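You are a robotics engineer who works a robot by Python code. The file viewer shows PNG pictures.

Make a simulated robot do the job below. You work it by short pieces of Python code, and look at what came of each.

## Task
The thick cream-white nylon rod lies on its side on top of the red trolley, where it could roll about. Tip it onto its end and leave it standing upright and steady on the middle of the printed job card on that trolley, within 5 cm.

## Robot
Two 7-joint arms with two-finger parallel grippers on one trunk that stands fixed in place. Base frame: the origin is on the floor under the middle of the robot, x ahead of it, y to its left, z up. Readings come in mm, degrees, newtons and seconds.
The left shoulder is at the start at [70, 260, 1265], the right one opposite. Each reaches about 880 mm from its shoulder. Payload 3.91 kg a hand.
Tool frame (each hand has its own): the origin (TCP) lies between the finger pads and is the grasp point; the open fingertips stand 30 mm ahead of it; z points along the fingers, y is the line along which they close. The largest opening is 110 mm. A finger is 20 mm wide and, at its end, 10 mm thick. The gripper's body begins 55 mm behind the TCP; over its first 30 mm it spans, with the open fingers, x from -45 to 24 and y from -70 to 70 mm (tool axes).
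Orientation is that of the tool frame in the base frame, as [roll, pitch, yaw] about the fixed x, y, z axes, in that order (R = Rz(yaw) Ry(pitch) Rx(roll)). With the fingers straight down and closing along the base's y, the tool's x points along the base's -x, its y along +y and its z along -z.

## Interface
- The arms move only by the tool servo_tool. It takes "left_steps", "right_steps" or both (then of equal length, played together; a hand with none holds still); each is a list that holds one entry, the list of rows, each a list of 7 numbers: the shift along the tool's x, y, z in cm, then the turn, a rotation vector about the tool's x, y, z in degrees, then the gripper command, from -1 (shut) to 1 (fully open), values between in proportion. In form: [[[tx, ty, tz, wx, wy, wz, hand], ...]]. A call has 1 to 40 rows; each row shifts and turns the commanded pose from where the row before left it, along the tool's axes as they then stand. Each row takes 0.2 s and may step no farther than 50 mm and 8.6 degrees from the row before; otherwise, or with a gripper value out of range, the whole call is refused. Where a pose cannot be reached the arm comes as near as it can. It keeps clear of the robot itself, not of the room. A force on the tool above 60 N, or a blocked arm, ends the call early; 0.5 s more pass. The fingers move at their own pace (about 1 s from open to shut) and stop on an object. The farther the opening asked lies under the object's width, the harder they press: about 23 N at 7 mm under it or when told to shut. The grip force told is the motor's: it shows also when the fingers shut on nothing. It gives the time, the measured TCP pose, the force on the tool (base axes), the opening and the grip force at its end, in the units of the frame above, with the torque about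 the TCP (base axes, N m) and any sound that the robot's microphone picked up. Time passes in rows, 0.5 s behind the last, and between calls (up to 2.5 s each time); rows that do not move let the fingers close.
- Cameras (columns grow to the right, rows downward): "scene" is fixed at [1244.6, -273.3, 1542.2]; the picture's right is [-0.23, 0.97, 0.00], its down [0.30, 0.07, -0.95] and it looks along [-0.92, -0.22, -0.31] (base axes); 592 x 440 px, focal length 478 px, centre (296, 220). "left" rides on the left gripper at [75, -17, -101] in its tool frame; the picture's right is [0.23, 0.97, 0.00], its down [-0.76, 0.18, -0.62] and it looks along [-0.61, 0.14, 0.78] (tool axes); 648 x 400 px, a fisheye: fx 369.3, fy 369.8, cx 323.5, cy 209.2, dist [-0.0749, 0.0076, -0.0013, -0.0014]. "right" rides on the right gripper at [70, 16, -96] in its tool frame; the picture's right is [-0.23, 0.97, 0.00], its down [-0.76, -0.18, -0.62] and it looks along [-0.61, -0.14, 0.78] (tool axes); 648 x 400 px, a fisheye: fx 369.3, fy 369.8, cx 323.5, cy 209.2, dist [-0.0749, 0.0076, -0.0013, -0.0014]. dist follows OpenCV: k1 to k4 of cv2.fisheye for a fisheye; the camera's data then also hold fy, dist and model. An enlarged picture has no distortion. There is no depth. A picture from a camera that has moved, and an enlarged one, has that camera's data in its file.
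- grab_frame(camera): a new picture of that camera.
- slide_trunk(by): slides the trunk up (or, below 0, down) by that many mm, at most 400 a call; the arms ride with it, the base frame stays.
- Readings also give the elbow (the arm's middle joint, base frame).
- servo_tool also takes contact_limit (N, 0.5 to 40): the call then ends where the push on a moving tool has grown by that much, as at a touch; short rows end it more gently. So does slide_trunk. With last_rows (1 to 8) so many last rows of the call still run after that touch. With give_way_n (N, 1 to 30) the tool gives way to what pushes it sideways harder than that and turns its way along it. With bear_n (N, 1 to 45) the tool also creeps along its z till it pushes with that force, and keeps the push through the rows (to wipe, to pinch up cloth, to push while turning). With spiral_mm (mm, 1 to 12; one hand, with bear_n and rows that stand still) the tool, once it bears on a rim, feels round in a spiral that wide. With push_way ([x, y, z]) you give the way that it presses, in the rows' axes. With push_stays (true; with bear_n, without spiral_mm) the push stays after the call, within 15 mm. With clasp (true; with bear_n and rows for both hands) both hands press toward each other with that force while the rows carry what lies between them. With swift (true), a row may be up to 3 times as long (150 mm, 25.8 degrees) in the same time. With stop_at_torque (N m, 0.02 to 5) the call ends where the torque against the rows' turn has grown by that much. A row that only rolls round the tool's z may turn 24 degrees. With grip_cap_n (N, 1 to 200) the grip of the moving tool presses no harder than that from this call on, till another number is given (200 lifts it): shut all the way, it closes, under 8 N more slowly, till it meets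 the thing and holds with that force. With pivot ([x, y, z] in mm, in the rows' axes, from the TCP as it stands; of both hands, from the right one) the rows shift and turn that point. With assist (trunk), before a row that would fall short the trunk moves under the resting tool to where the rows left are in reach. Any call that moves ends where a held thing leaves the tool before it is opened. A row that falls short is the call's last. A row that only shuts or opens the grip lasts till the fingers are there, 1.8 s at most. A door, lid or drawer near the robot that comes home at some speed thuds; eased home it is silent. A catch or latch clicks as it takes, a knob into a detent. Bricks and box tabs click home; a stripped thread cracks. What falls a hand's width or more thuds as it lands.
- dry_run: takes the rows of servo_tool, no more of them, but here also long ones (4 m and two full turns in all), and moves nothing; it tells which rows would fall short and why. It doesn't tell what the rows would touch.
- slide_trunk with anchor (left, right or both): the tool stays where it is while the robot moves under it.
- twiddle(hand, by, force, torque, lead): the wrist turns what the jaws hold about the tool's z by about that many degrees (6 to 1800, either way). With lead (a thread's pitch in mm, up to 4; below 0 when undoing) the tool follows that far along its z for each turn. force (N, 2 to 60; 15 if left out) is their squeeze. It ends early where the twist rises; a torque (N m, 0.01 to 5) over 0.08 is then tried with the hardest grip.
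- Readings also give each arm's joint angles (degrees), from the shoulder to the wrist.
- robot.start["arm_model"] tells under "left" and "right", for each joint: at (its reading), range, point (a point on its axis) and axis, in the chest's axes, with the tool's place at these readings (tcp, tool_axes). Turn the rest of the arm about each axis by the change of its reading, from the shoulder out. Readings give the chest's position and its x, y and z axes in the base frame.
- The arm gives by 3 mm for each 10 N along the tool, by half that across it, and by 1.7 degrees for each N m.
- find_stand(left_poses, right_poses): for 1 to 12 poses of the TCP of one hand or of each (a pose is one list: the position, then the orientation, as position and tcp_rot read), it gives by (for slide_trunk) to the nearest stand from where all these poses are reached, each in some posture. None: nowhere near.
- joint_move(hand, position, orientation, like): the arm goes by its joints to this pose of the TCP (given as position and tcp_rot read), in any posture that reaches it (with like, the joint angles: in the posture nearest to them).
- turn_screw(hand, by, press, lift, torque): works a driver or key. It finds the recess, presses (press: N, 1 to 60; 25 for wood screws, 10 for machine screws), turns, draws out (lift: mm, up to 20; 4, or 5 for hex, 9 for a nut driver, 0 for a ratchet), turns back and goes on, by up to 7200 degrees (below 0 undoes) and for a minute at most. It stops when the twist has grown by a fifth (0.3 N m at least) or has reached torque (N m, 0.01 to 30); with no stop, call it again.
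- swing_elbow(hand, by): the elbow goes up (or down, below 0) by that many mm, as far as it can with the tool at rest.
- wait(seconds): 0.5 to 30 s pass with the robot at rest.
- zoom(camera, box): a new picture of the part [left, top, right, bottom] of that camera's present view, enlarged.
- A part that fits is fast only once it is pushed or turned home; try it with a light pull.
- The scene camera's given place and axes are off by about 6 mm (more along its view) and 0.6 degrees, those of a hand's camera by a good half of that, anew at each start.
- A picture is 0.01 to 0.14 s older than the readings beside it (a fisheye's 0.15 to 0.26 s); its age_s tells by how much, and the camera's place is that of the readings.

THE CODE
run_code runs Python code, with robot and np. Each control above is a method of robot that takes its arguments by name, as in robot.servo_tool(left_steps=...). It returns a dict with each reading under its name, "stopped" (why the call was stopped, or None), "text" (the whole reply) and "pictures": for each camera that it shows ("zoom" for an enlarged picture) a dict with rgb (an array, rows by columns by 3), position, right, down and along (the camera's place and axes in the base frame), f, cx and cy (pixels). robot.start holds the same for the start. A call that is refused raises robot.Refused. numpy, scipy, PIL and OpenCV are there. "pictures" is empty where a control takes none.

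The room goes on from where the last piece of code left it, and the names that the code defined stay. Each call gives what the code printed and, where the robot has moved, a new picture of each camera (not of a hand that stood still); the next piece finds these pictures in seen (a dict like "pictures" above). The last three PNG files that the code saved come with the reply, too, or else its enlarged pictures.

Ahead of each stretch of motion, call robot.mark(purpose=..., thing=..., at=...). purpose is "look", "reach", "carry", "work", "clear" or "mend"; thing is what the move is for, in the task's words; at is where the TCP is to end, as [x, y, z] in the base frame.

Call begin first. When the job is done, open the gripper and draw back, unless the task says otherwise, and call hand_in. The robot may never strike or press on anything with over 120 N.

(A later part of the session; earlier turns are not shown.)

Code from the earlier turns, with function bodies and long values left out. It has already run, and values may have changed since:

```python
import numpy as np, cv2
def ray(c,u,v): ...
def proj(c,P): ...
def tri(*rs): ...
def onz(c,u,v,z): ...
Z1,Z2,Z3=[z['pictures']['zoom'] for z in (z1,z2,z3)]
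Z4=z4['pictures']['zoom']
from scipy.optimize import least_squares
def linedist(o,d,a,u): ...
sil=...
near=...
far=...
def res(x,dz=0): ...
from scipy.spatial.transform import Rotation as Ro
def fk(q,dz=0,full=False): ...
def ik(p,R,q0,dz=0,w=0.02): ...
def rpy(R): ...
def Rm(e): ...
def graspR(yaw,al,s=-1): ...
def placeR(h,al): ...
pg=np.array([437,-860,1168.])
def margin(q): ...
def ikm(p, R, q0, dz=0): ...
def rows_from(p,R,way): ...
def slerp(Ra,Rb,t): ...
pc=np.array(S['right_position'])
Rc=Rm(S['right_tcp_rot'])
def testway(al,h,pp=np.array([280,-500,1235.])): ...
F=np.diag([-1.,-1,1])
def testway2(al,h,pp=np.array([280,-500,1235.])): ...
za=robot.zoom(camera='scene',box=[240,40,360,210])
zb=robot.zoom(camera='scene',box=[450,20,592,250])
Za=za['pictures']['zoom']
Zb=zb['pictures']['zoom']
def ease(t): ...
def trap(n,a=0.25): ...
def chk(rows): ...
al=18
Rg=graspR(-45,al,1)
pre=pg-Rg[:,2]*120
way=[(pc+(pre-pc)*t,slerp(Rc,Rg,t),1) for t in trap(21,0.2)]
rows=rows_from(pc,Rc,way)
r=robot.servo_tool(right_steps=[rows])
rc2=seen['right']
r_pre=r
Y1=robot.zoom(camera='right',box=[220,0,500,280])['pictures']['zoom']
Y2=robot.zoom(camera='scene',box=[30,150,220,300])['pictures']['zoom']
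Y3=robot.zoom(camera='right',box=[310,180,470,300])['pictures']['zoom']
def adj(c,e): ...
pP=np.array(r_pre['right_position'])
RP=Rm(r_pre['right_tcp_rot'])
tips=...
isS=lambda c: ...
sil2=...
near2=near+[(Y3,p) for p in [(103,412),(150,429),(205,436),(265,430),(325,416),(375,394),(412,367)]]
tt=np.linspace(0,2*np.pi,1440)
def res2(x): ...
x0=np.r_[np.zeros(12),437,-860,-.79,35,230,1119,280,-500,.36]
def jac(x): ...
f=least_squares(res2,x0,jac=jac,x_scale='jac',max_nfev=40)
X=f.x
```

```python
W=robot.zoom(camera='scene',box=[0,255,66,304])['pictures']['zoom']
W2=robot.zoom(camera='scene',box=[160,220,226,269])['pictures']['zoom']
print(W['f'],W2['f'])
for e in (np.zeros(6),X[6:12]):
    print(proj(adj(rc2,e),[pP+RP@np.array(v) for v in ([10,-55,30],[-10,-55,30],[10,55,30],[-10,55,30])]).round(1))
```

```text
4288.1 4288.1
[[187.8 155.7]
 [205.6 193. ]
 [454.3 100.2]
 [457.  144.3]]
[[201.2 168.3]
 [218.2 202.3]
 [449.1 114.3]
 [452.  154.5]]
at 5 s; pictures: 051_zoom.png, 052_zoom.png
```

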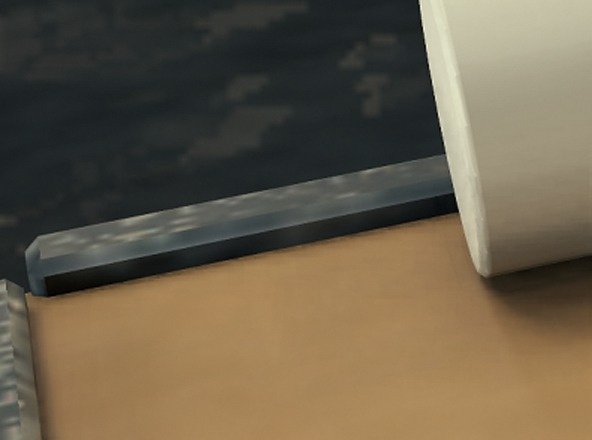

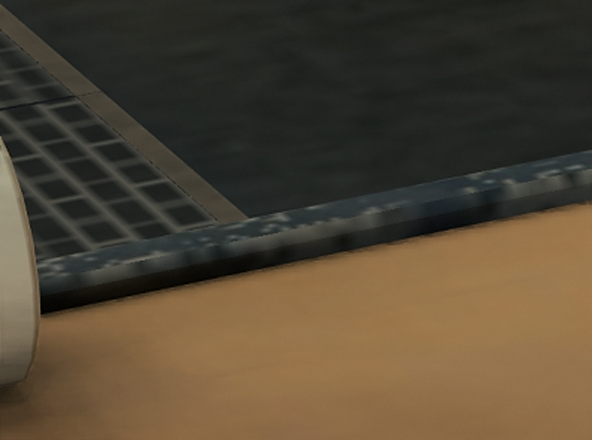

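```python
yaw=-46.2;u=np.array([np.cos(np.radians(yaw)),np.sin(np.radians(yaw)),0])
cen=np.array([422.5,-861.5,1157.])
Rg=graspR(yaw,al,1)
pg=cen-Rg[:,2]*14-u*4
print(pg)
pc=np.array(r['right_position']);Rc=Rm(r['right_tcp_rot'])
way=[]
for t in trap(8,0.35):
    k=min(1,t*1.6)
    lat=(pg-Rg[:,2]*((pg-pc)@Rg[:,2])-pc)
    way.append((pc+lat*ease(k)+Rg[:,2]*((pg-pc)@Rg[:,2])*t,slerp(Rc,Rg,k),1))
rows=rows_from(pc,Rc,way);print(chk(rows))
d=robot.dry_run(right_steps=[rows])['text'];print(d)
if 'every row' in d:
    robot.mark(purpose='reach',thing='nylon rod',at=pg.round().tolist())
    r=robot.servo_tool(right_steps=[rows]);print(r['text'])
    if r['stopped'] is None and np.linalg.norm(np.array(r['right_position'])-pg)<4 and np.linalg.norm(r['right_contact_force'])<4:
        r=robot.servo_tool(right_steps=[[[0,0,0,0,0,0,-1]]]);print(r['text'])
```

```text
[ 416.73705126 -855.49045262 1170.31479123]
(8, np.float64(22.784364491981748), np.float64(0.2939240357594022))
every row is in reach
t: 7.0
left_position: [451.2, -74.4, 1325.2]
left_tcp_rot: [-179.9, 0.0, 180.0]
left_contact_force: [0.6, -0.3, 0.3]
left_torque: [0.02, 0.0, -0.05]
left_width: 110.4
left_finger_force: 0.1
left_joint angles: [151.7, -15.2, -124.6, 77.0, -45.3, 68.7, -167.9]
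left_elbow: [255.8, 138.1, 1573.2]
right_position: [417.2, -856.1, 1171.2]
right_tcp_rot: [-179.9, -18.4, -45.6]
right_contact_force: [1.3, 2.2, 1.1]
right_torque: [0.06, -0.09, 0.07]
right_width: 109.9
right_finger_force: 0.1
right_joint angles: [-32.1, 125.9, -22.7, 52.3, -32.3, 46.7, -40.2]
right_elbow: [208.0, -576.3, 1431.5]
right joints allow a turn about the tool's z of: [250.0, -220.0]
trunk travel left (down, up): [-775.0, 165.0]
chest position: [1.1, -0.7, 1266.2]
chest axes: [[1.0, 0.0001, 0.0], [-0.0001, 1.0, -0.0001], [0.0, 0.0001, 1.0]]
t: 8.1
left_position: [450.7, -73.9, 1326.2]
left_tcp_rot: [-179.8, 0.0, 180.0]
left_contact_force: [0.5, 1.0, -0.8]
left_mean force: [0.26, -0.02, -0.15]
left_torque: [-0.03, 0.01, -0.04]
left_width: 110.4
left_finger_force: 0.0
left_joint angles: [151.7, -15.1, -124.6, 77.0, -45.3, 68.6, -167.9]
left_elbow: [255.8, 138.1, 1573.2]
right_position: [416.7, -854.4, 1171.1]
right_tcp_rot: [-179.8, -18.4, -45.8]
right_contact_force: [-0.5, 2.2, 1.9]
right_mean force: [0.57, 2.37, 1.78]
right_torque: [0.09, -0.11, 0.02]
right_width: 74.0
right_finger_force: 23.0
right_joint angles: [-32.0, 125.8, -22.8, 52.3, -32.3, 46.7, -40.1]
right_elbow: [205.7, -574.5, 1432.8]
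right joints allow a turn about the tool's z of: [250.0, -220.0]
trunk travel left (down, up): [-775.0, 165.0]
chest position: [-0.1, 0.1, 1266.1]
chest axes: [[1.0, -0.0002, 0.0002], [0.0002, 1.0, -0.0004], [-0.0002, 0.0004, 1.0]]
at 8 s; pictures: scene, right
```

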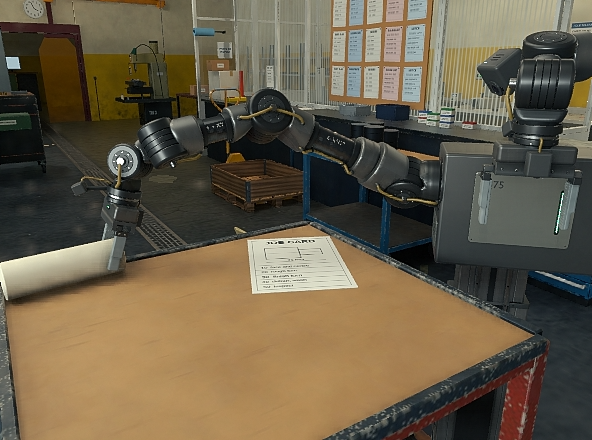

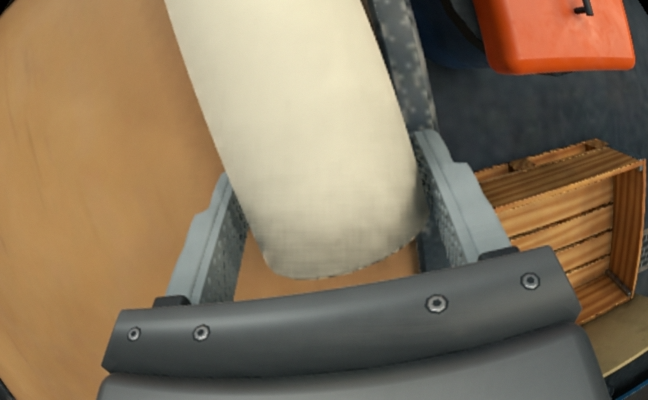

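```python
r_g=r
G1=robot.zoom(camera='scene',box=[0,170,190,320])['pictures']['zoom']
G2=robot.zoom(camera='right',box=[150,0,520,330])['pictures']['zoom']
G3=robot.zoom(camera='scene',box=[70,200,170,290])['pictures']['zoom']
import os;print(sorted(os.listdir('.'))[-15:])
```

```text
['.link', '.mark', '.new', '.shown', 'now.json', 'pics', 'printed.txt']
at 8 s; pictures: 057_zoom.png, 058_zoom.png, 059_zoom.png
```

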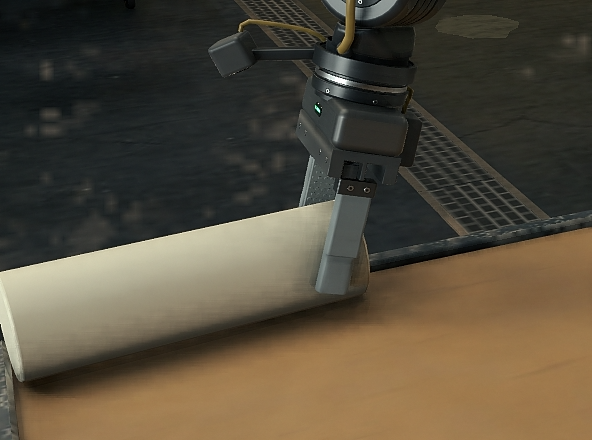

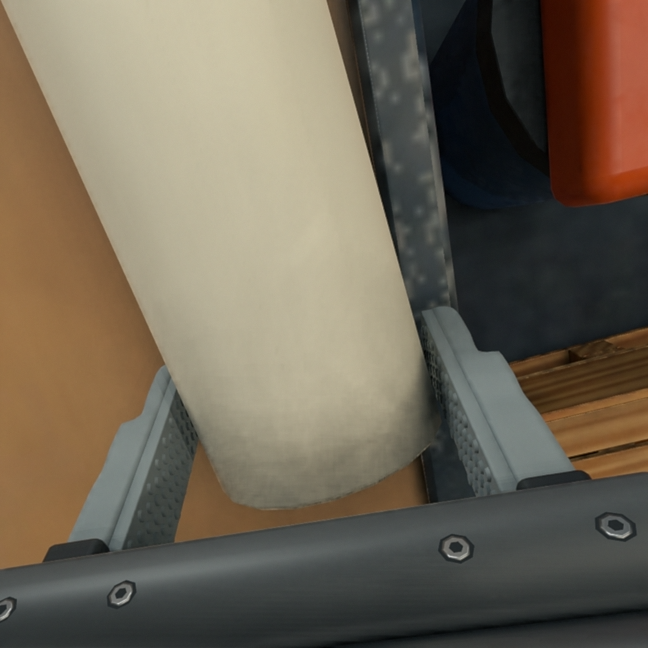

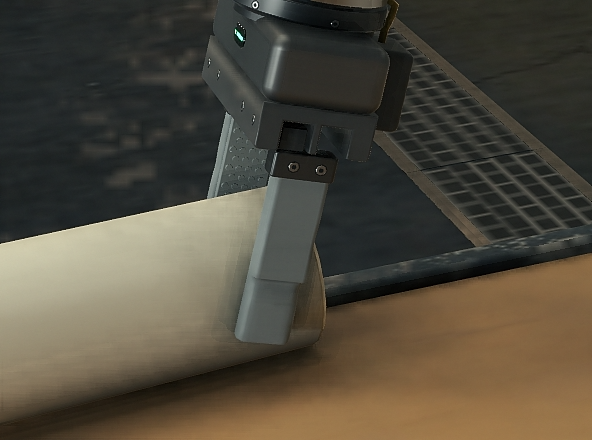

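```python
es,eh=X[:6],X[6:12]
A=lambda cam: adj(cam,es if isS(cam) else eh)
sil3=[(G1,(20,268)),(G1,(290,210)),(G1,(40,378)),(G1,(300,307)),(G2,(0,10)),(G2,(100,222)),(G2,(160,352)),(G2,(327,0)),(G2,(380,193)),(G2,(412,310))]
near3=[(G2,p) for p in [(235,500),(265,508),(305,507),(350,493),(400,469),(427,450)]]+[(G3,p) for p in [(321,270),(326,315)]]
far3=[(G1,p) for p in [(0,325),(10,362),(18,379)]]
def res3(x):
    c=x[:3];uu=np.array([np.cos(x[3]),np.sin(x[3]),0]);R=x[4];L=x[5];r=[(L-230)/3,(c[2]-R-1121)/3]
    for cam,p in sil3: r.append(linedist(*ray(A(cam),*p),c,uu)-R)
    v=np.cross([0,0,1],uu)
    for grp,s in ((near3,-1),(far3,1)):
        P=c+s*uu*L/2+(R-1)*(np.outer(np.cos(tt),v)+np.outer(np.sin(tt),[0,0,1]))
        for cam,p in grp:
            o,d=ray(A(cam),*p);r.append(np.min(np.linalg.norm(np.cross(P-o,d),axis=1))/1.5)
    return np.array(r)
def numjac(fn,h): return lambda x: np.array([(fn(x+np.eye(len(x))[i]*h[i])-fn(x-np.eye(len(x))[i]*h[i]))/(2*h[i]) for i in range(len(x))]).T
f3=least_squares(res3,[480,-918,1157,-.78,36,230],jac=numjac(res3,[.2,.2,.2,.002,.1,.2]),x_scale='jac')
print(f3.x.round(2),np.degrees(f3.x[3]),f3.fun.round(1))
pc=np.array(r['right_position']);Rc=Rm(r['right_tcp_rot'])
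print('centre in tool',Rc.T@(f3.x[:3]-pc),'along',(f3.x[:3]-pc)@u)
for a_ in (18,24,30):
    Rt=graspR(np.degrees(f3.x[3]),a_,1);pt=f3.x[:3]-Rt[:,2]*14
    print(a_,robot.dry_run(right_steps=[rows_from(pc,Rc,[(pt,Rt,1)])])['text'])
```

```text
[ 4.90640e+02 -9.18250e+02  1.15761e+03 -6.80000e-01  3.47700e+01
  2.27500e+02] -38.729737941018875 [-0.8  0.6  0.8  0.2  1.6 -0.6 -0.5 -0.5 -0.2 -0.2 -0.6 -0.9  0.4  0.4
  0.7  0.5  0.5  0.8  1.8  1.4  0.9  0.4  1.8]
centre in tool [88.09299891 -8.34103848 43.55333772] along 97.26596471546625
18 right hand would fall short: row 1 (row 1: joint 1 at its end (1 is at the shoulder); short by 37.0 mm and 3.0 degrees; no clear posture reaches the last pose from here; with assist the robot looks for a place from which the rows are in reach)
24 right hand would fall short: row 1 (row 1: joint 1 at its end (1 is at the shoulder); short by 22.0 mm and 2.0 degrees; no clear posture reaches the last pose from here; it does with the tool turned by [-19.0, -23.0, 0.0] degrees about the base axes; with assist the robot looks for a place from which the rows are in reach)
30 every row is in reach
at 8 s; pictures: scene
```

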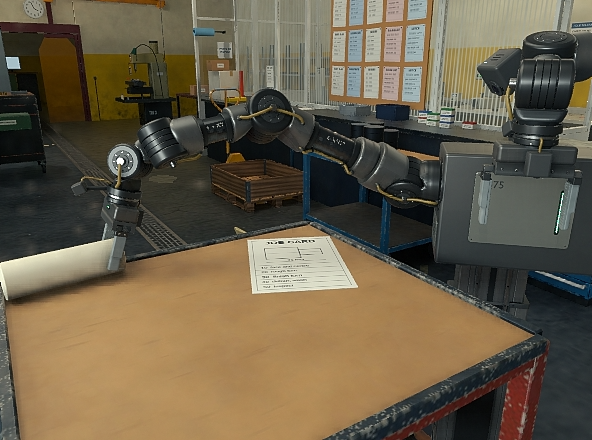

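```python
cen=f3.x[:3].copy();cen[2]=1157.3;yaw=np.degrees(f3.x[3]);u=np.array([np.cos(f3.x[3]),np.sin(f3.x[3]),0])
card=np.array([X[18],X[19],X[17]]);print(card)
def carry_way(pg,Rg,al,h,pp,n=24,hover=25):
    Rp=placeR(h,al)@F
    ab=pp+[0,0,hover];way=[]
    for t in trap(n,0.2):
        s=ease(np.clip((t-0.03)/0.97,0,1))*0.3+0.7*np.clip((t-0.03)/0.97,0,1)
        p=pg+(ab-pg)*s
        p[2]=pg[2]+(ab[2]-pg[2])*(1-(1-t)**3)+45*np.sin(np.pi*t**0.7)
        way.append((p,slerp(Rg,Rp,np.clip((t-0.06)/0.9,0,1)),-1))
    return way,Rp
for a_ in (26,27,28,29,30):
    Rt=graspR(yaw,a_,1);pt=cen-Rt[:,2]*18-u*5
    clear=55*np.cos(np.radians(a_))-45*np.sin(np.radians(a_))+pt[2]-cen[2]-35.5
    Rp=placeR(75,a_)@F;pp=card+[0,0,120]-Rp[:,2]*18
    w,_=carry_way(pt,Rt,a_,75,pp,n=16)
    w=[(pt,Rt,1)]+w+[(pp,Rp,1),(pp-Rp[:,2]*90,Rp,1)]
    print(a_,pt.round(),round(clear,1),ik(pt,Rt,np.array(r['right_joint angles']))[0].round(),robot.dry_run(right_steps=[rows_from(pc,Rc,w)])['text'])
```

```text
[ 279.44683373 -489.3928124  1122.08764243]
26 [ 481. -910. 1173.] 10.4 [-64. 122. -13.  15.   0.  64. -22.] right hand would fall short: row 1, 2, 3 (row 1: joint 1 at its end (1 is at the shoulder); short by 7.0 mm and 1.0 degrees; another posture of the arm reaches the last pose; with assist the robot looks for a place from which the rows are in reach)
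27 [ 480. -910. 1173.] 9.1 [-64. 121. -12.  15.  -0.  63. -23.] right hand would fall short: row 2 (row 2: joint 1 at its end (1 is at the shoulder); short by 7.0 mm and 0.0 degrees; another posture of the arm reaches the last pose; with assist the robot looks for a place from which the rows are in reach)
28 [ 480. -910. 1173.] 7.8 [-61. 122. -10.  19.  -8.  60. -30.] every row is in reach
29 [ 480. -910. 1173.] 6.5 [-57. 122. -11.  23. -11.  56. -33.] every row is in reach
30 [ 480. -909. 1173.] 5.2 [-55. 122. -11.  27. -13.  53. -35.] every row is in reach
at 8 s; pictures: scene
```

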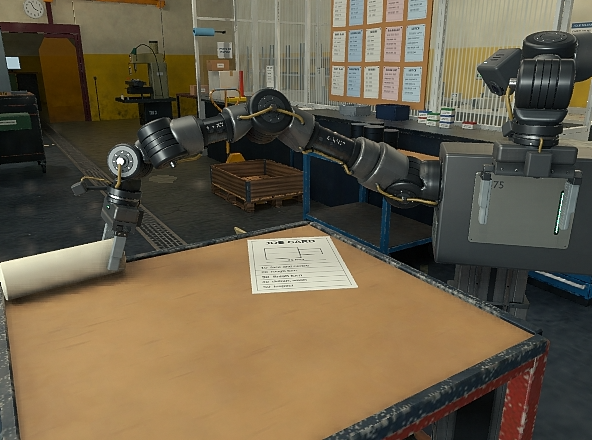

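```python
al=29
Rg=graspR(yaw,al,1);pg=cen-Rg[:,2]*18-u*6
way=[]
for t in trap(8,0.35):
    way.append((pc+(pg-pc)*t+np.array([0,0,7*np.sin(np.pi*t)]),slerp(Rc,Rg,t),1))
rows=[[0,0,0,0,0,0,1],[0,0,0,0,0,0,1]]+rows_from(pc,Rc,way);print(chk(rows))
d=robot.dry_run(right_steps=[rows])['text'];print(d)
if 'every row' in d:
    robot.mark(purpose='mend',thing='nylon rod',at=pg.round().tolist())
    r=robot.servo_tool(right_steps=[rows]);print(r['text']);print(pg,rpy(Rg))
    H1=robot.zoom(camera='scene',box=[0,170,190,320])['pictures']['zoom']
    H2=robot.zoom(camera='right',box=[150,0,520,330])['pictures']['zoom']
```

```text
(10, np.float64(15.995176130143783), np.float64(2.4342371940188157))
every row is in reach
t: 11.7
left_position: [451.2, -74.7, 1323.5]
left_tcp_rot: [-179.9, 0.0, 180.0]
left_contact_force: [0.1, 0.4, 0.2]
left_torque: [0.01, 0.01, 0.01]
left_width: 110.4
left_finger_force: 0.1
left_joint angles: [151.7, -15.1, -124.6, 77.0, -45.3, 68.7, -167.9]
left_elbow: [255.8, 138.1, 1573.2]
right_position: [478.3, -909.7, 1173.3]
right_tcp_rot: [179.9, -28.7, -38.8]
right_contact_force: [-0.5, -0.2, 0.0]
right_torque: [-0.01, 0.03, -0.01]
right_width: 109.7
right_finger_force: 0.1
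right_joint angles: [-58.0, 122.0, -9.9, 22.7, -12.5, 56.3, -34.4]
right_elbow: [254.7, -580.7, 1343.8]
right joints allow a turn about the tool's z of: [220.0, -170.0]
trunk travel left (down, up): [-775.0, 165.0]
chest position: [-0.7, 0.0, 1265.4]
chest axes: [[1.0, 0.0, -0.0001], [0.0, 1.0, 0.0005], [0.0001, -0.0005, 1.0]]
[ 479.1538753  -909.04052841 1173.04315473] [180.         -29.         -38.72973794]
at 12 s; pictures: scene, right, 072_zoom.png, 073_zoom.png
```

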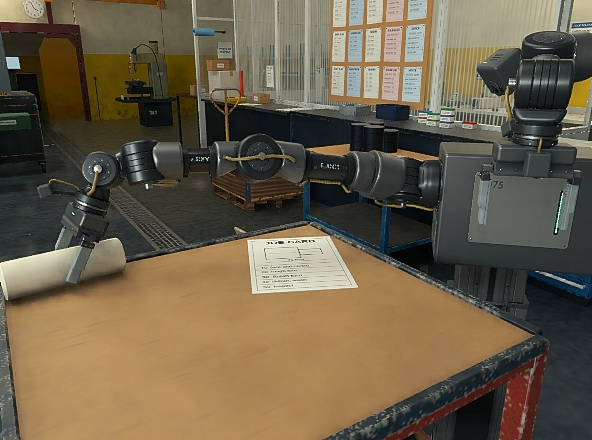

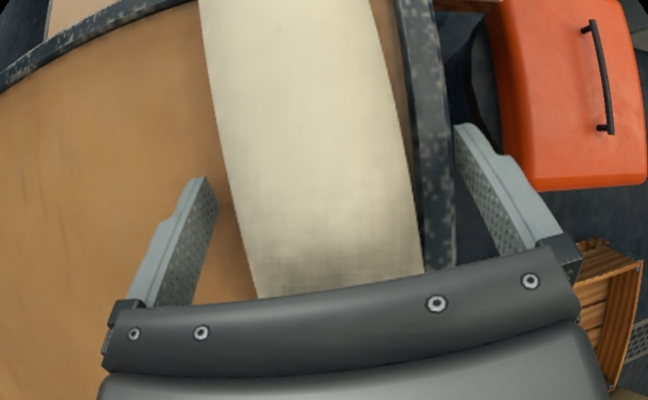

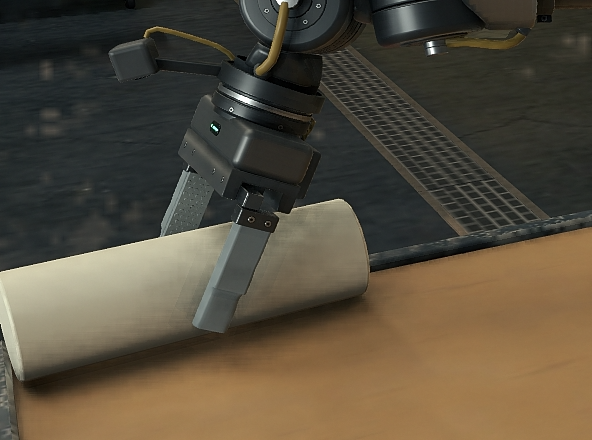

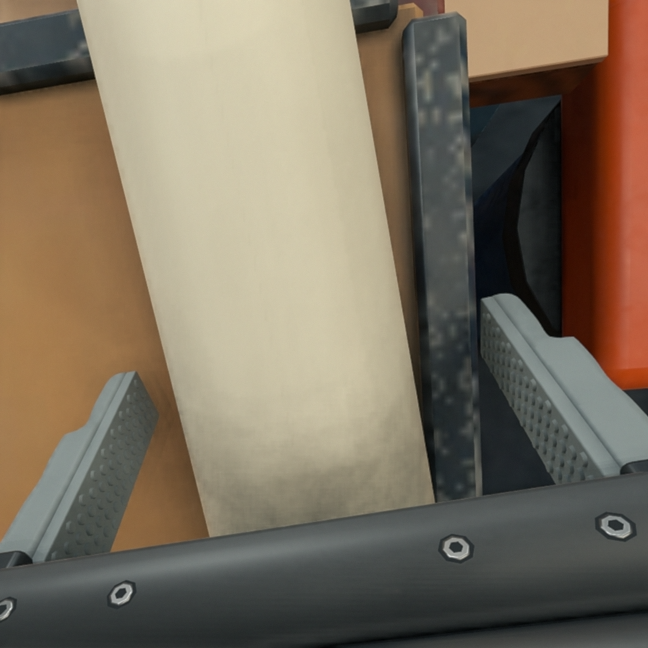

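```python
sil3+= [(H1,(330,202)),(H1,(120,247)),(H1,(330,301)),(H2,(77,0)),(H2,(140,268)),(H2,(208,535)),(H2,(350,0)),(H2,(392,250)),(H2,(434,500))]
near3+=[(H1,p) for p in [(345,200),(358,220),(368,255),(368,285),(362,294)]]
f4=least_squares(res3,f3.x,jac=numjac(res3,[.2,.2,.2,.002,.1,.2]),x_scale='jac')
print(f4.x.round(2),np.degrees(f4.x[3]),f4.fun.round(1))
pc=np.array(r['right_position']);Rc=Rm(r['right_tcp_rot'])
ct=Rc.T@(f4.x[:3]-pc);print('centre in tool',ct)
if abs(ct[0])<10 and abs(ct[1])<8 and ct[2]<25:
    r=robot.servo_tool(right_steps=[[[0,0,0,0,0,0,-1]]]);print(r['text'])
```

```text
[ 4.91540e+02 -9.18210e+02  1.15768e+03 -6.80000e-01  3.49700e+01
  2.26270e+02] -38.90341097244631 [-1.2  0.6  0.6  0.2  1.4 -1.1 -1.3 -1.4 -1.2  0.3 -0.  -0.3 -0.3  0.1
  0.1 -0.7  1.2  2.  -0.  -0.7 -1.6  0.3  0.8  1.3  1.2  1.3  1.6  1.1
  0.8  0.1  1.1  1.1  1.   2.1  0.8  0.3  1.8]
centre in tool [ 6.22685311 -1.70161563 21.21548532]
t: 12.9
left_position: [450.9, -73.8, 1324.6]
left_tcp_rot: [-179.9, 0.0, 180.0]
left_contact_force: [0.3, 0.6, -0.3]
left_mean force: [-0.06, 0.24, -0.02]
left_torque: [-0.04, 0.01, 0.03]
left_width: 110.4
left_finger_force: 0.0
left_joint angles: [151.7, -15.2, -124.6, 77.0, -45.3, 68.7, -167.9]
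left_elbow: [255.8, 138.1, 1573.2]
right_position: [479.9, -910.0, 1172.3]
right_tcp_rot: [179.9, -28.6, -38.8]
right_contact_force: [0.5, 2.9, 0.4]
right_mean force: [0.3, 1.48, 0.22]
right_torque: [0.03, -0.22, 0.0]
right_width: 71.3
right_finger_force: 22.8
right_joint angles: [-59.6, 121.8, -9.4, 20.8, -11.4, 57.6, -33.4]
right_elbow: [254.2, -583.6, 1338.5]
right joints allow a turn about the tool's z of: [220.0, -170.0]
trunk travel left (down, up): [-775.0, 165.0]
chest position: [0.0, -0.0, 1265.3]
chest axes: [[1.0, 0.0002, -0.0003], [-0.0002, 1.0, -0.0002], [0.0003, 0.0002, 1.0]]
at 13 s; pictures: scene, right
```

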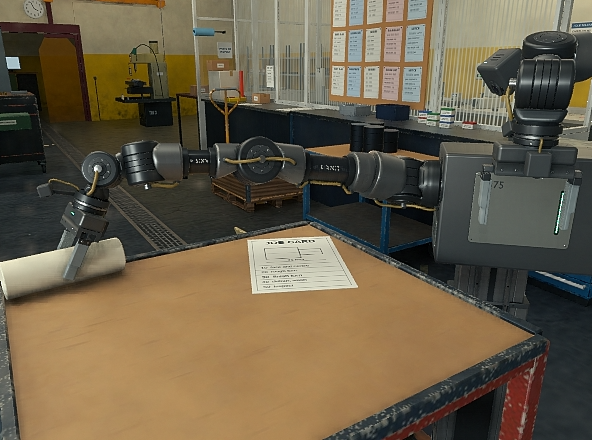

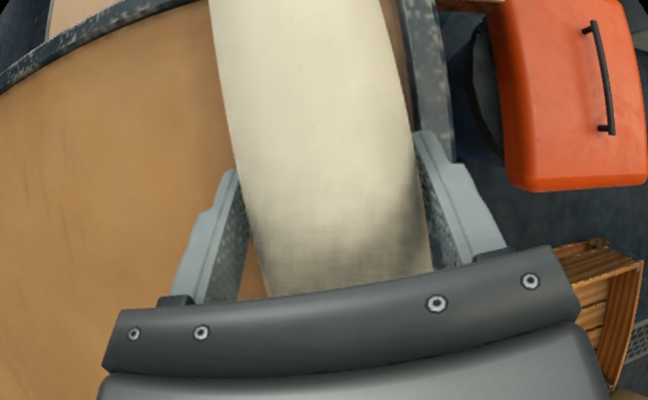

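```python
pc=np.array(r['right_position']);Rc=Rm(r['right_tcp_rot'])
ct=Rc.T@(f4.x[:3]-pc);ct[1]=0
ax_t=Rc.T@np.array([np.cos(np.radians(-38.8)),np.sin(np.radians(-38.8)),0]);print(ct,ax_t)
al=28.6;h=75
Rp=placeR(h,al)@F
pp=card+[0,0,115]-Rp@ct;print(pp,Rp@ax_t)
way,_=carry_way(pc,Rc,al,h,pp,n=26,hover=25)
rows=rows_from(pc,Rc,way);print(chk(rows))
cl=[]
for p,R,g in way:
    a=R@ax_t;c=p+R@ct;cl.append(c[2]-115*abs(a[2])-36*np.sqrt(max(0,1-a[2]**2))-1122)
print(np.round(cl));print(np.array([w[0] for w in way]).round()[::3])
print(robot.dry_run(right_steps=[rows])['text'])
```

```text
[ 5.48273161  0.         19.64106084] [ 8.77982975e-01 -8.35474478e-04  4.78691129e-01]
[ 275.66290497 -503.51462678 1251.30340335] [ 8.06840698e-04 -2.16855023e-04 -9.99999651e-01]
(26, np.float64(26.22416686822962), np.float64(5.7334743628202816))
[ 4. 14. 27. 40. 50. 57. 63. 66. 67. 67. 65. 63. 60. 56. 52. 48. 44. 40.
 36. 33. 31. 30. 29. 27. 26. 25.]
[[ 480. -910. 1177.]
 [ 473. -896. 1216.]
 [ 447. -845. 1265.]
 [ 416. -782. 1293.]
 [ 381. -714. 1305.]
 [ 347. -645. 1305.]
 [ 314. -580. 1296.]
 [ 288. -527. 1284.]
 [ 276. -505. 1277.]]
every row is in reach
at 13 s; pictures: scene
```

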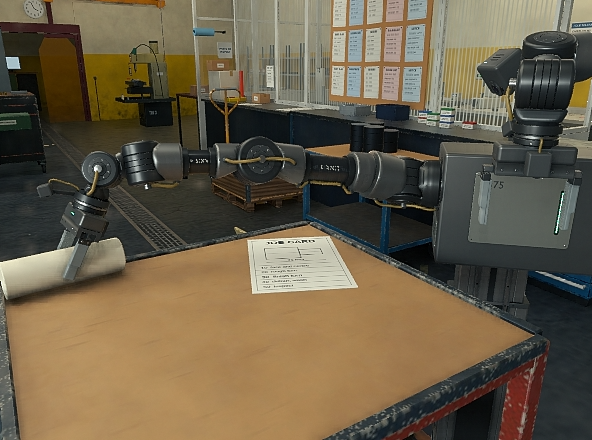

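```python
robot.mark(purpose='carry',thing='nylon rod',at=pp.round().tolist())
r=robot.servo_tool(right_steps=[rows]);print(r['text'])
K1=robot.zoom(camera='scene',box=[205,125,405,310])['pictures']['zoom']
K2=robot.zoom(camera='scene',box=[235,215,375,305])['pictures']['zoom']
```

```text
t: 19.2
left_position: [451.1, -75.8, 1323.9]
left_tcp_rot: [180.0, 0.0, 180.0]
left_contact_force: [0.5, 0.6, 0.6]
left_torque: [0.01, -0.01, -0.01]
left_width: 110.4
left_finger_force: 0.0
left_joint angles: [152.0, -15.3, -124.8, 76.6, -45.3, 69.2, -168.1]
left_elbow: [251.9, 136.4, 1571.6]
right_position: [275.6, -503.8, 1274.5]
right_tcp_rot: [179.7, 60.9, -105.2]
right_contact_force: [0.8, 0.3, -10.1]
right_torque: [-0.13, 0.02, -0.01]
right_width: 71.1
right_finger_force: 23.1
right_joint angles: [59.9, 113.7, -40.4, 106.8, -70.3, 74.8, 41.5]
right_elbow: [-33.2, -615.5, 1350.6]
right joints allow a turn about the tool's z of: [130.0, -270.0]
trunk travel left (down, up): [-775.0, 165.0]
chest position: [1.2, -0.3, 1261.5]
chest axes: [[1.0, -0.0001, -0.0005], [0.0001, 1.0, 0.0012], [0.0005, -0.0012, 1.0]]
at 19 s; pictures: scene, right, 080_zoom.png, 081_zoom.png
```

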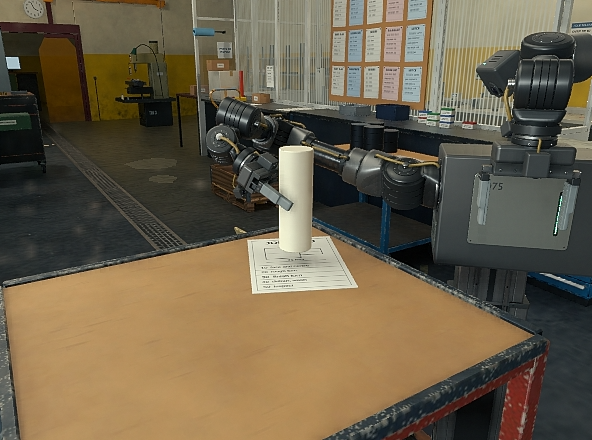

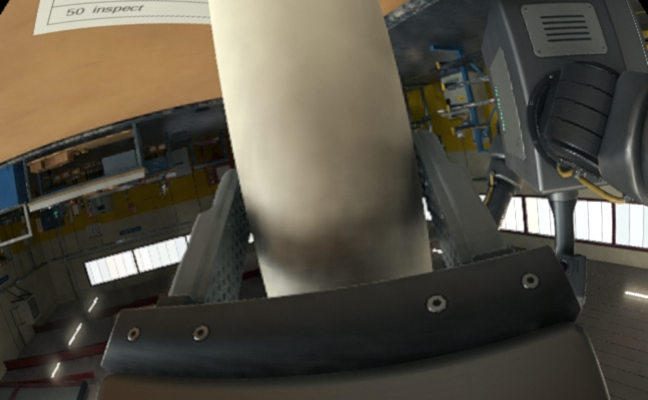

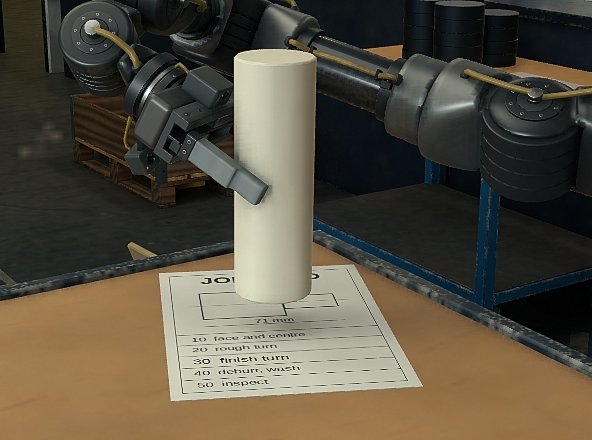

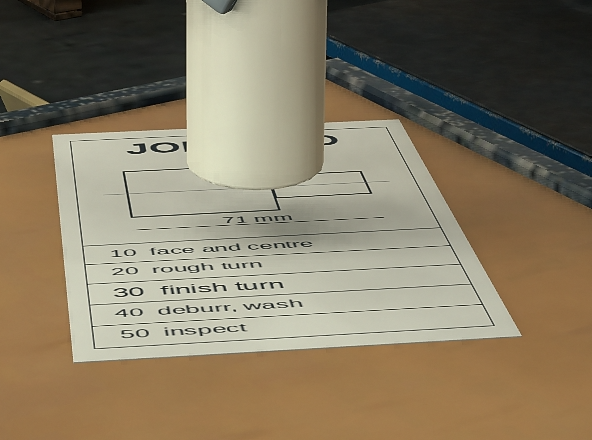

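```python
pc=np.array(r['right_position']);Rc=Rm(r['right_tcp_rot'])
c_pred=pc+Rc@ct;a_pred=Rc@ax_t;print(c_pred,a_pred)
rc5=seen['right']
def edges(cam,v,lo,hi):
    row=cam['rgb'][v-1:v+2].astype(float).mean((0,2));g=np.abs(np.diff(row));i=lo+np.argmax(g[lo:hi]);return (i+1,v+.5)
sil5=[(K1,(233.5,70)),(K1,(234.5,280)),(K1,(316,70)),(K1,(311.5,280)),(rc5,(208,2)),(rc5,(221,100)),(rc5,(268,295)),(rc5,(380,2)),(rc5,(404,100)),(rc5,(431,268))]
bot=[(K2,p) for p in [(190,170),(215,184),(256,189),(298,183),(321,170)]]
top=[(K1,p) for p in [(236,55),(255,50),(275,49),(297,51),(314,56)]]
def res5(x):
    c=x[:3];a=np.array([x[3],x[4],1.]);a/=np.linalg.norm(a);R=35.3;L=x[5];r=[(L-228)/3]
    for cam,p in sil5: r.append(linedist(*ray(A(cam),*p),c,a)-R)
    v=np.cross([1,0,0],a);v/=np.linalg.norm(v);w=np.cross(a,v)
    for grp,s in ((bot,-1),(top,1)):
        P=c+s*a*L/2+(R-1)*(np.outer(np.cos(tt),v)+np.outer(np.sin(tt),w))
        for cam,p in grp:
            o,d=ray(A(cam),*p);r.append(np.min(np.linalg.norm(np.cross(P-o,d),axis=1))/1.5)
    return np.array(r)
f5=least_squares(res5,[*c_pred,0,0,228],jac=numjac(res5,[.2,.2,.2,.002,.002,.2]),x_scale='jac')
print(f5.x.round(3),'tilt deg',np.degrees(f5.x[3:5]),f5.fun.round(1))
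print('gap',f5.x[2]-f5.x[5]/2-card[2],'offset',f5.x[:2]-card[:2])
```

```text
[ 279.30122451 -489.78499524 1260.15732955] [-0.00390116 -0.00798561 -0.9999605 ]
[ 2.77796e+02 -4.90493e+02  1.26504e+03  2.70000e-02  1.60000e-02
  2.22070e+02] tilt deg [1.5733975  0.92374281] [-2.   1.1  1.2  0.7  0.5 -1.3 -0.5 -1.3 -0.8 -0.8 -0.6  0.7  0.3  0.7
  0.6  0.5  0.2  0.3  0.3  0.5  0.1]
gap 31.917678205920993 offset [-1.65034717 -1.10010053]
at 19 s; pictures: none, as the robot has not moved
```

```python
steps=[4,5,5,3,2]+[1.5]*14
way=[(pc-[0,0,s],Rc,-1) for s in np.cumsum(steps)]
rows=rows_from(pc,Rc,way)
robot.mark(purpose='carry',thing='nylon rod',at=(pc-[0,0,27]).round().tolist())
r=robot.servo_tool(right_steps=[rows],contact_limit=7);print(r['text'])
K3=robot.zoom(camera='scene',box=[205,135,405,310])['pictures']['zoom']
```

```text
t: 23.4
left_position: [450.9, -75.5, 1324.0]
left_tcp_rot: [-179.9, 0.0, 180.0]
left_contact_force: [0.1, -0.1, 0.2]
left_torque: [0.02, 0.0, 0.0]
left_width: 110.4
left_finger_force: 0.0
left_joint angles: [152.0, -15.3, -124.8, 76.6, -45.3, 69.2, -168.1]
left_elbow: [251.9, 136.4, 1571.6]
right_position: [273.9, -502.6, 1238.8]
right_tcp_rot: [-179.8, 61.4, -104.9]
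right_contact_force: [-0.4, -0.5, -6.1]
right_torque: [-0.08, 0.03, 0.05]
right_width: 71.1
right_finger_force: 22.5
right_joint angles: [65.8, 113.6, -50.8, 109.1, -66.4, 71.8, 40.9]
right_elbow: [-43.2, -618.6, 1332.8]
right joints allow a turn about the tool's z of: [130.0, -240.0]
trunk travel left (down, up): [-773.0, 167.0]
chest position: [1.0, -0.2, 1261.5]
chest axes: [[1.0, 0.0, -0.0003], [0.0, 1.0, 0.0011], [0.0003, -0.0011, 1.0]]
stopped in row 19 (right hand): the force on the tool changed by as much as was asked; the commanded pose now lies on the row's line, as far along as the tool got
at 23 s; pictures: scene, right, 084_zoom.png
```

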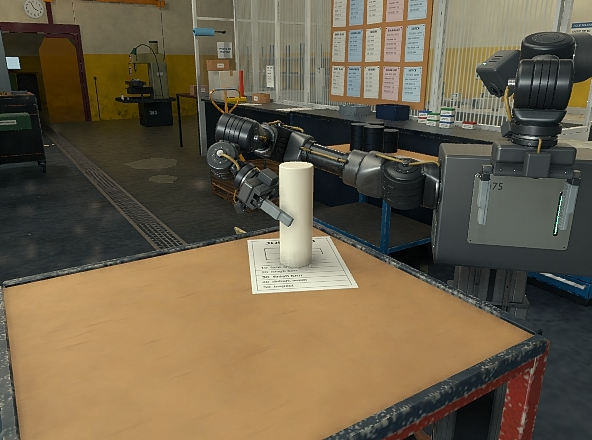

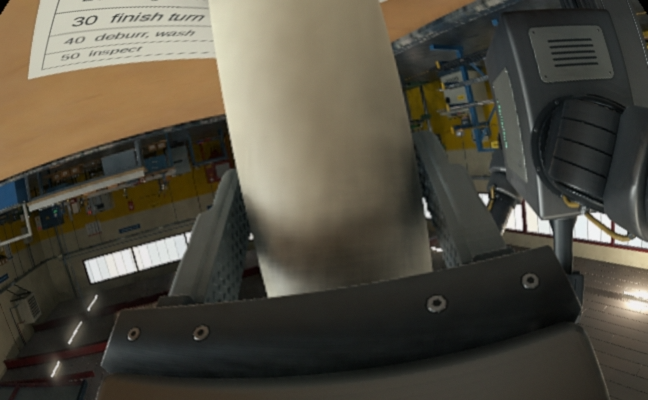

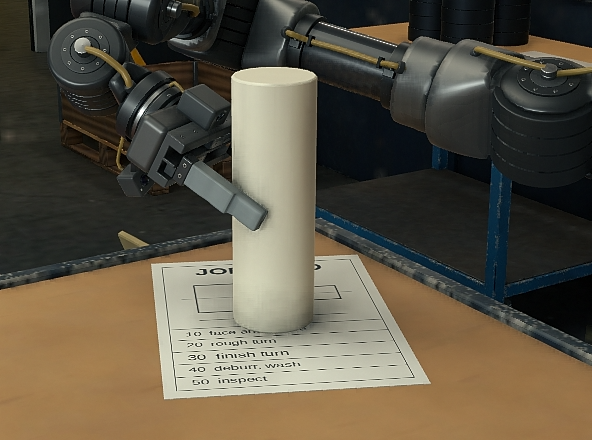

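```python
pc=np.array(r['right_position']);Rc=Rm(r['right_tcp_rot'])
p1=pc-[0,0,1.0]
back=p1-Rc[:,2]*140
way=[(p1,Rc,-1),(p1,Rc,0.45),(p1,Rc,0.7),(p1,Rc,1),(p1,Rc,1)]+[(p1+(back-p1)*t,Rc,1) for t in trap(8,0.4)]
rows=rows_from(pc,Rc,way);print(chk(rows))
d=robot.dry_run(right_steps=[rows])['text'];print(d)
if 'every row' in d:
    r=robot.servo_tool(right_steps=[rows[:1]]);print(r['right_position'],r['right_contact_force'],r['right_torque'])
    if r['right_contact_force'][2]>-7.5:
        robot.mark(purpose='clear',thing='nylon rod',at=back.round().tolist())
        r=robot.servo_tool(right_steps=[rows[1:]]);print(r['text'])
    K4=robot.zoom(camera='scene',box=[205,135,405,310])['pictures']['zoom']
```

```text
(13, np.float64(29.09090909090913), np.float64(0.0))
every row is in reach
[273.9, -502.6, 1238.8] [-0.6, -1.1, -4.9] [0.02, 0.02, 0.05]
t: 29.0
left_position: [450.7, -74.6, 1324.8]
left_tcp_rot: [-179.9, 0.0, 180.0]
left_contact_force: [0.6, -0.2, 0.4]
left_torque: [0.02, 0.0, 0.02]
left_width: 110.4
left_finger_force: 0.1
left_joint angles: [151.9, -15.2, -124.7, 76.8, -45.3, 69.0, -168.0]
left_elbow: [253.0, 138.1, 1570.9]
right_position: [243.4, -622.6, 1304.6]
right_tcp_rot: [179.9, 61.5, -104.9]
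right_contact_force: [-0.4, 0.3, 0.6]
right_torque: [0.0, 0.03, 0.01]
right_width: 110.2
right_finger_force: 0.1
right_joint angles: [10.6, 132.2, -50.8, 80.0, -44.4, 108.9, 13.2]
right_elbow: [45.3, -557.2, 1501.0]
right joints allow a turn about the tool's z of: [110.0, -270.0]
trunk travel left (down, up): [-773.0, 167.0]
chest position: [-0.3, 0.0, 1263.5]
chest axes: [[1.0, 0.0, -0.0002], [0.0, 1.0, 0.0003], [0.0002, -0.0003, 1.0]]
at 29 s; pictures: scene, right, 089_zoom.png
```

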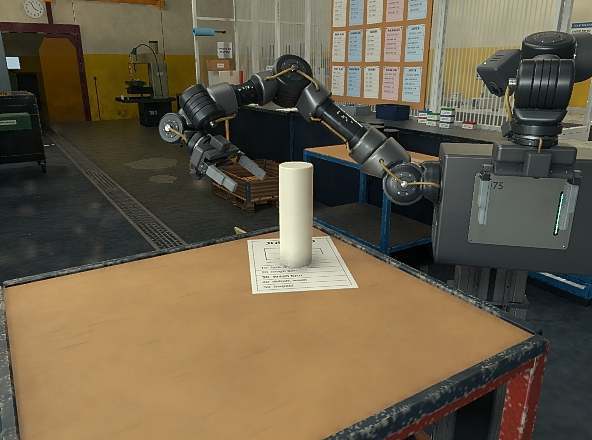

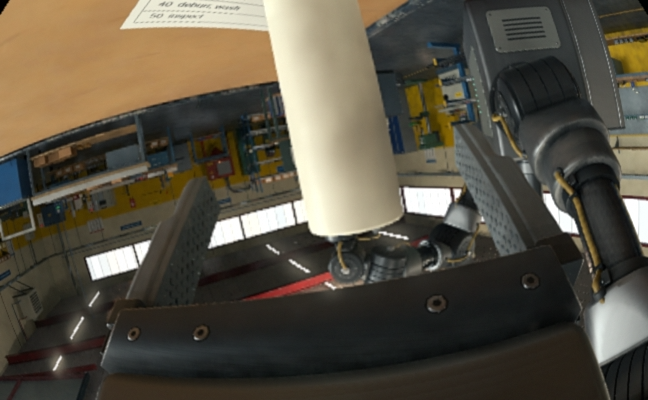

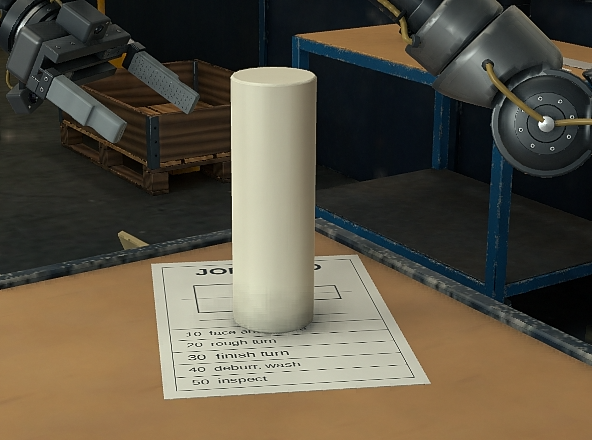

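```python
w=robot.wait(seconds=2)
K5=robot.zoom(camera='scene',box=[205,135,405,310])['pictures']['zoom']
print('picture change',np.abs(cv2.GaussianBlur(K5['rgb'],(5,5),0).astype(float)-cv2.GaussianBlur(K4['rgb'],(5,5),0))[60:340,225:325].max())
k=A(K5);zt=card[2]
Cn=np.array([onz(k,*p,zt) for p in [(151,264),(358,254),(430,383),(163,399)]]);print('card middle',Cn.mean(0))
fr=onz(k,273,333,zt);dv=fr-k['position'];dv[2]=0;dv/=np.linalg.norm(dv)
base=fr+dv*35.5;print('rod base',base,'off by',np.linalg.norm(base-Cn.mean(0)))
```

```text
picture change 20.0
card middle [ 279.05234872 -489.40272847 1122.08764243]
rod base [ 280.00400174 -490.31278647 1122.08764243] off by 1.3167570171568954
at 31 s; pictures: scene, 092_zoom.png
```

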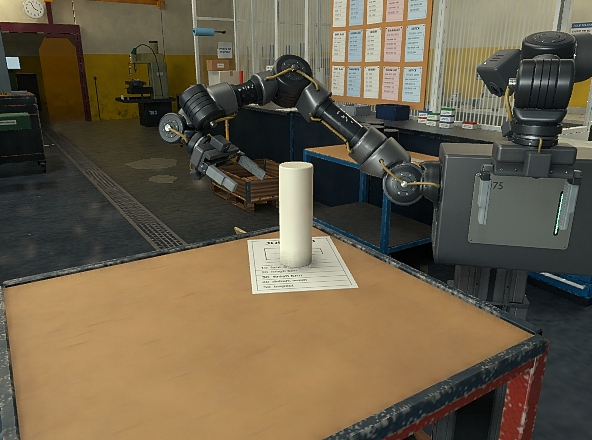

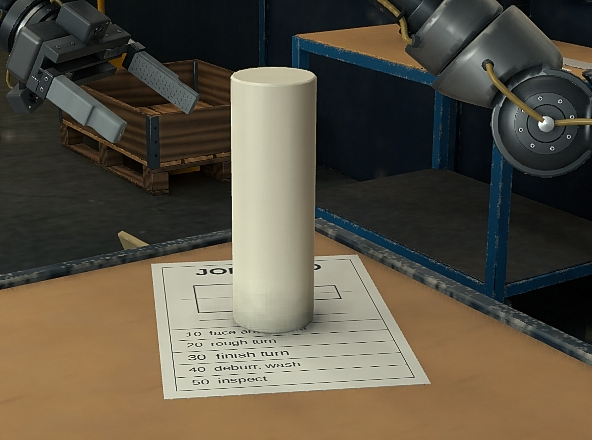

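Request:
hand_in()

```text
Handed in.
```

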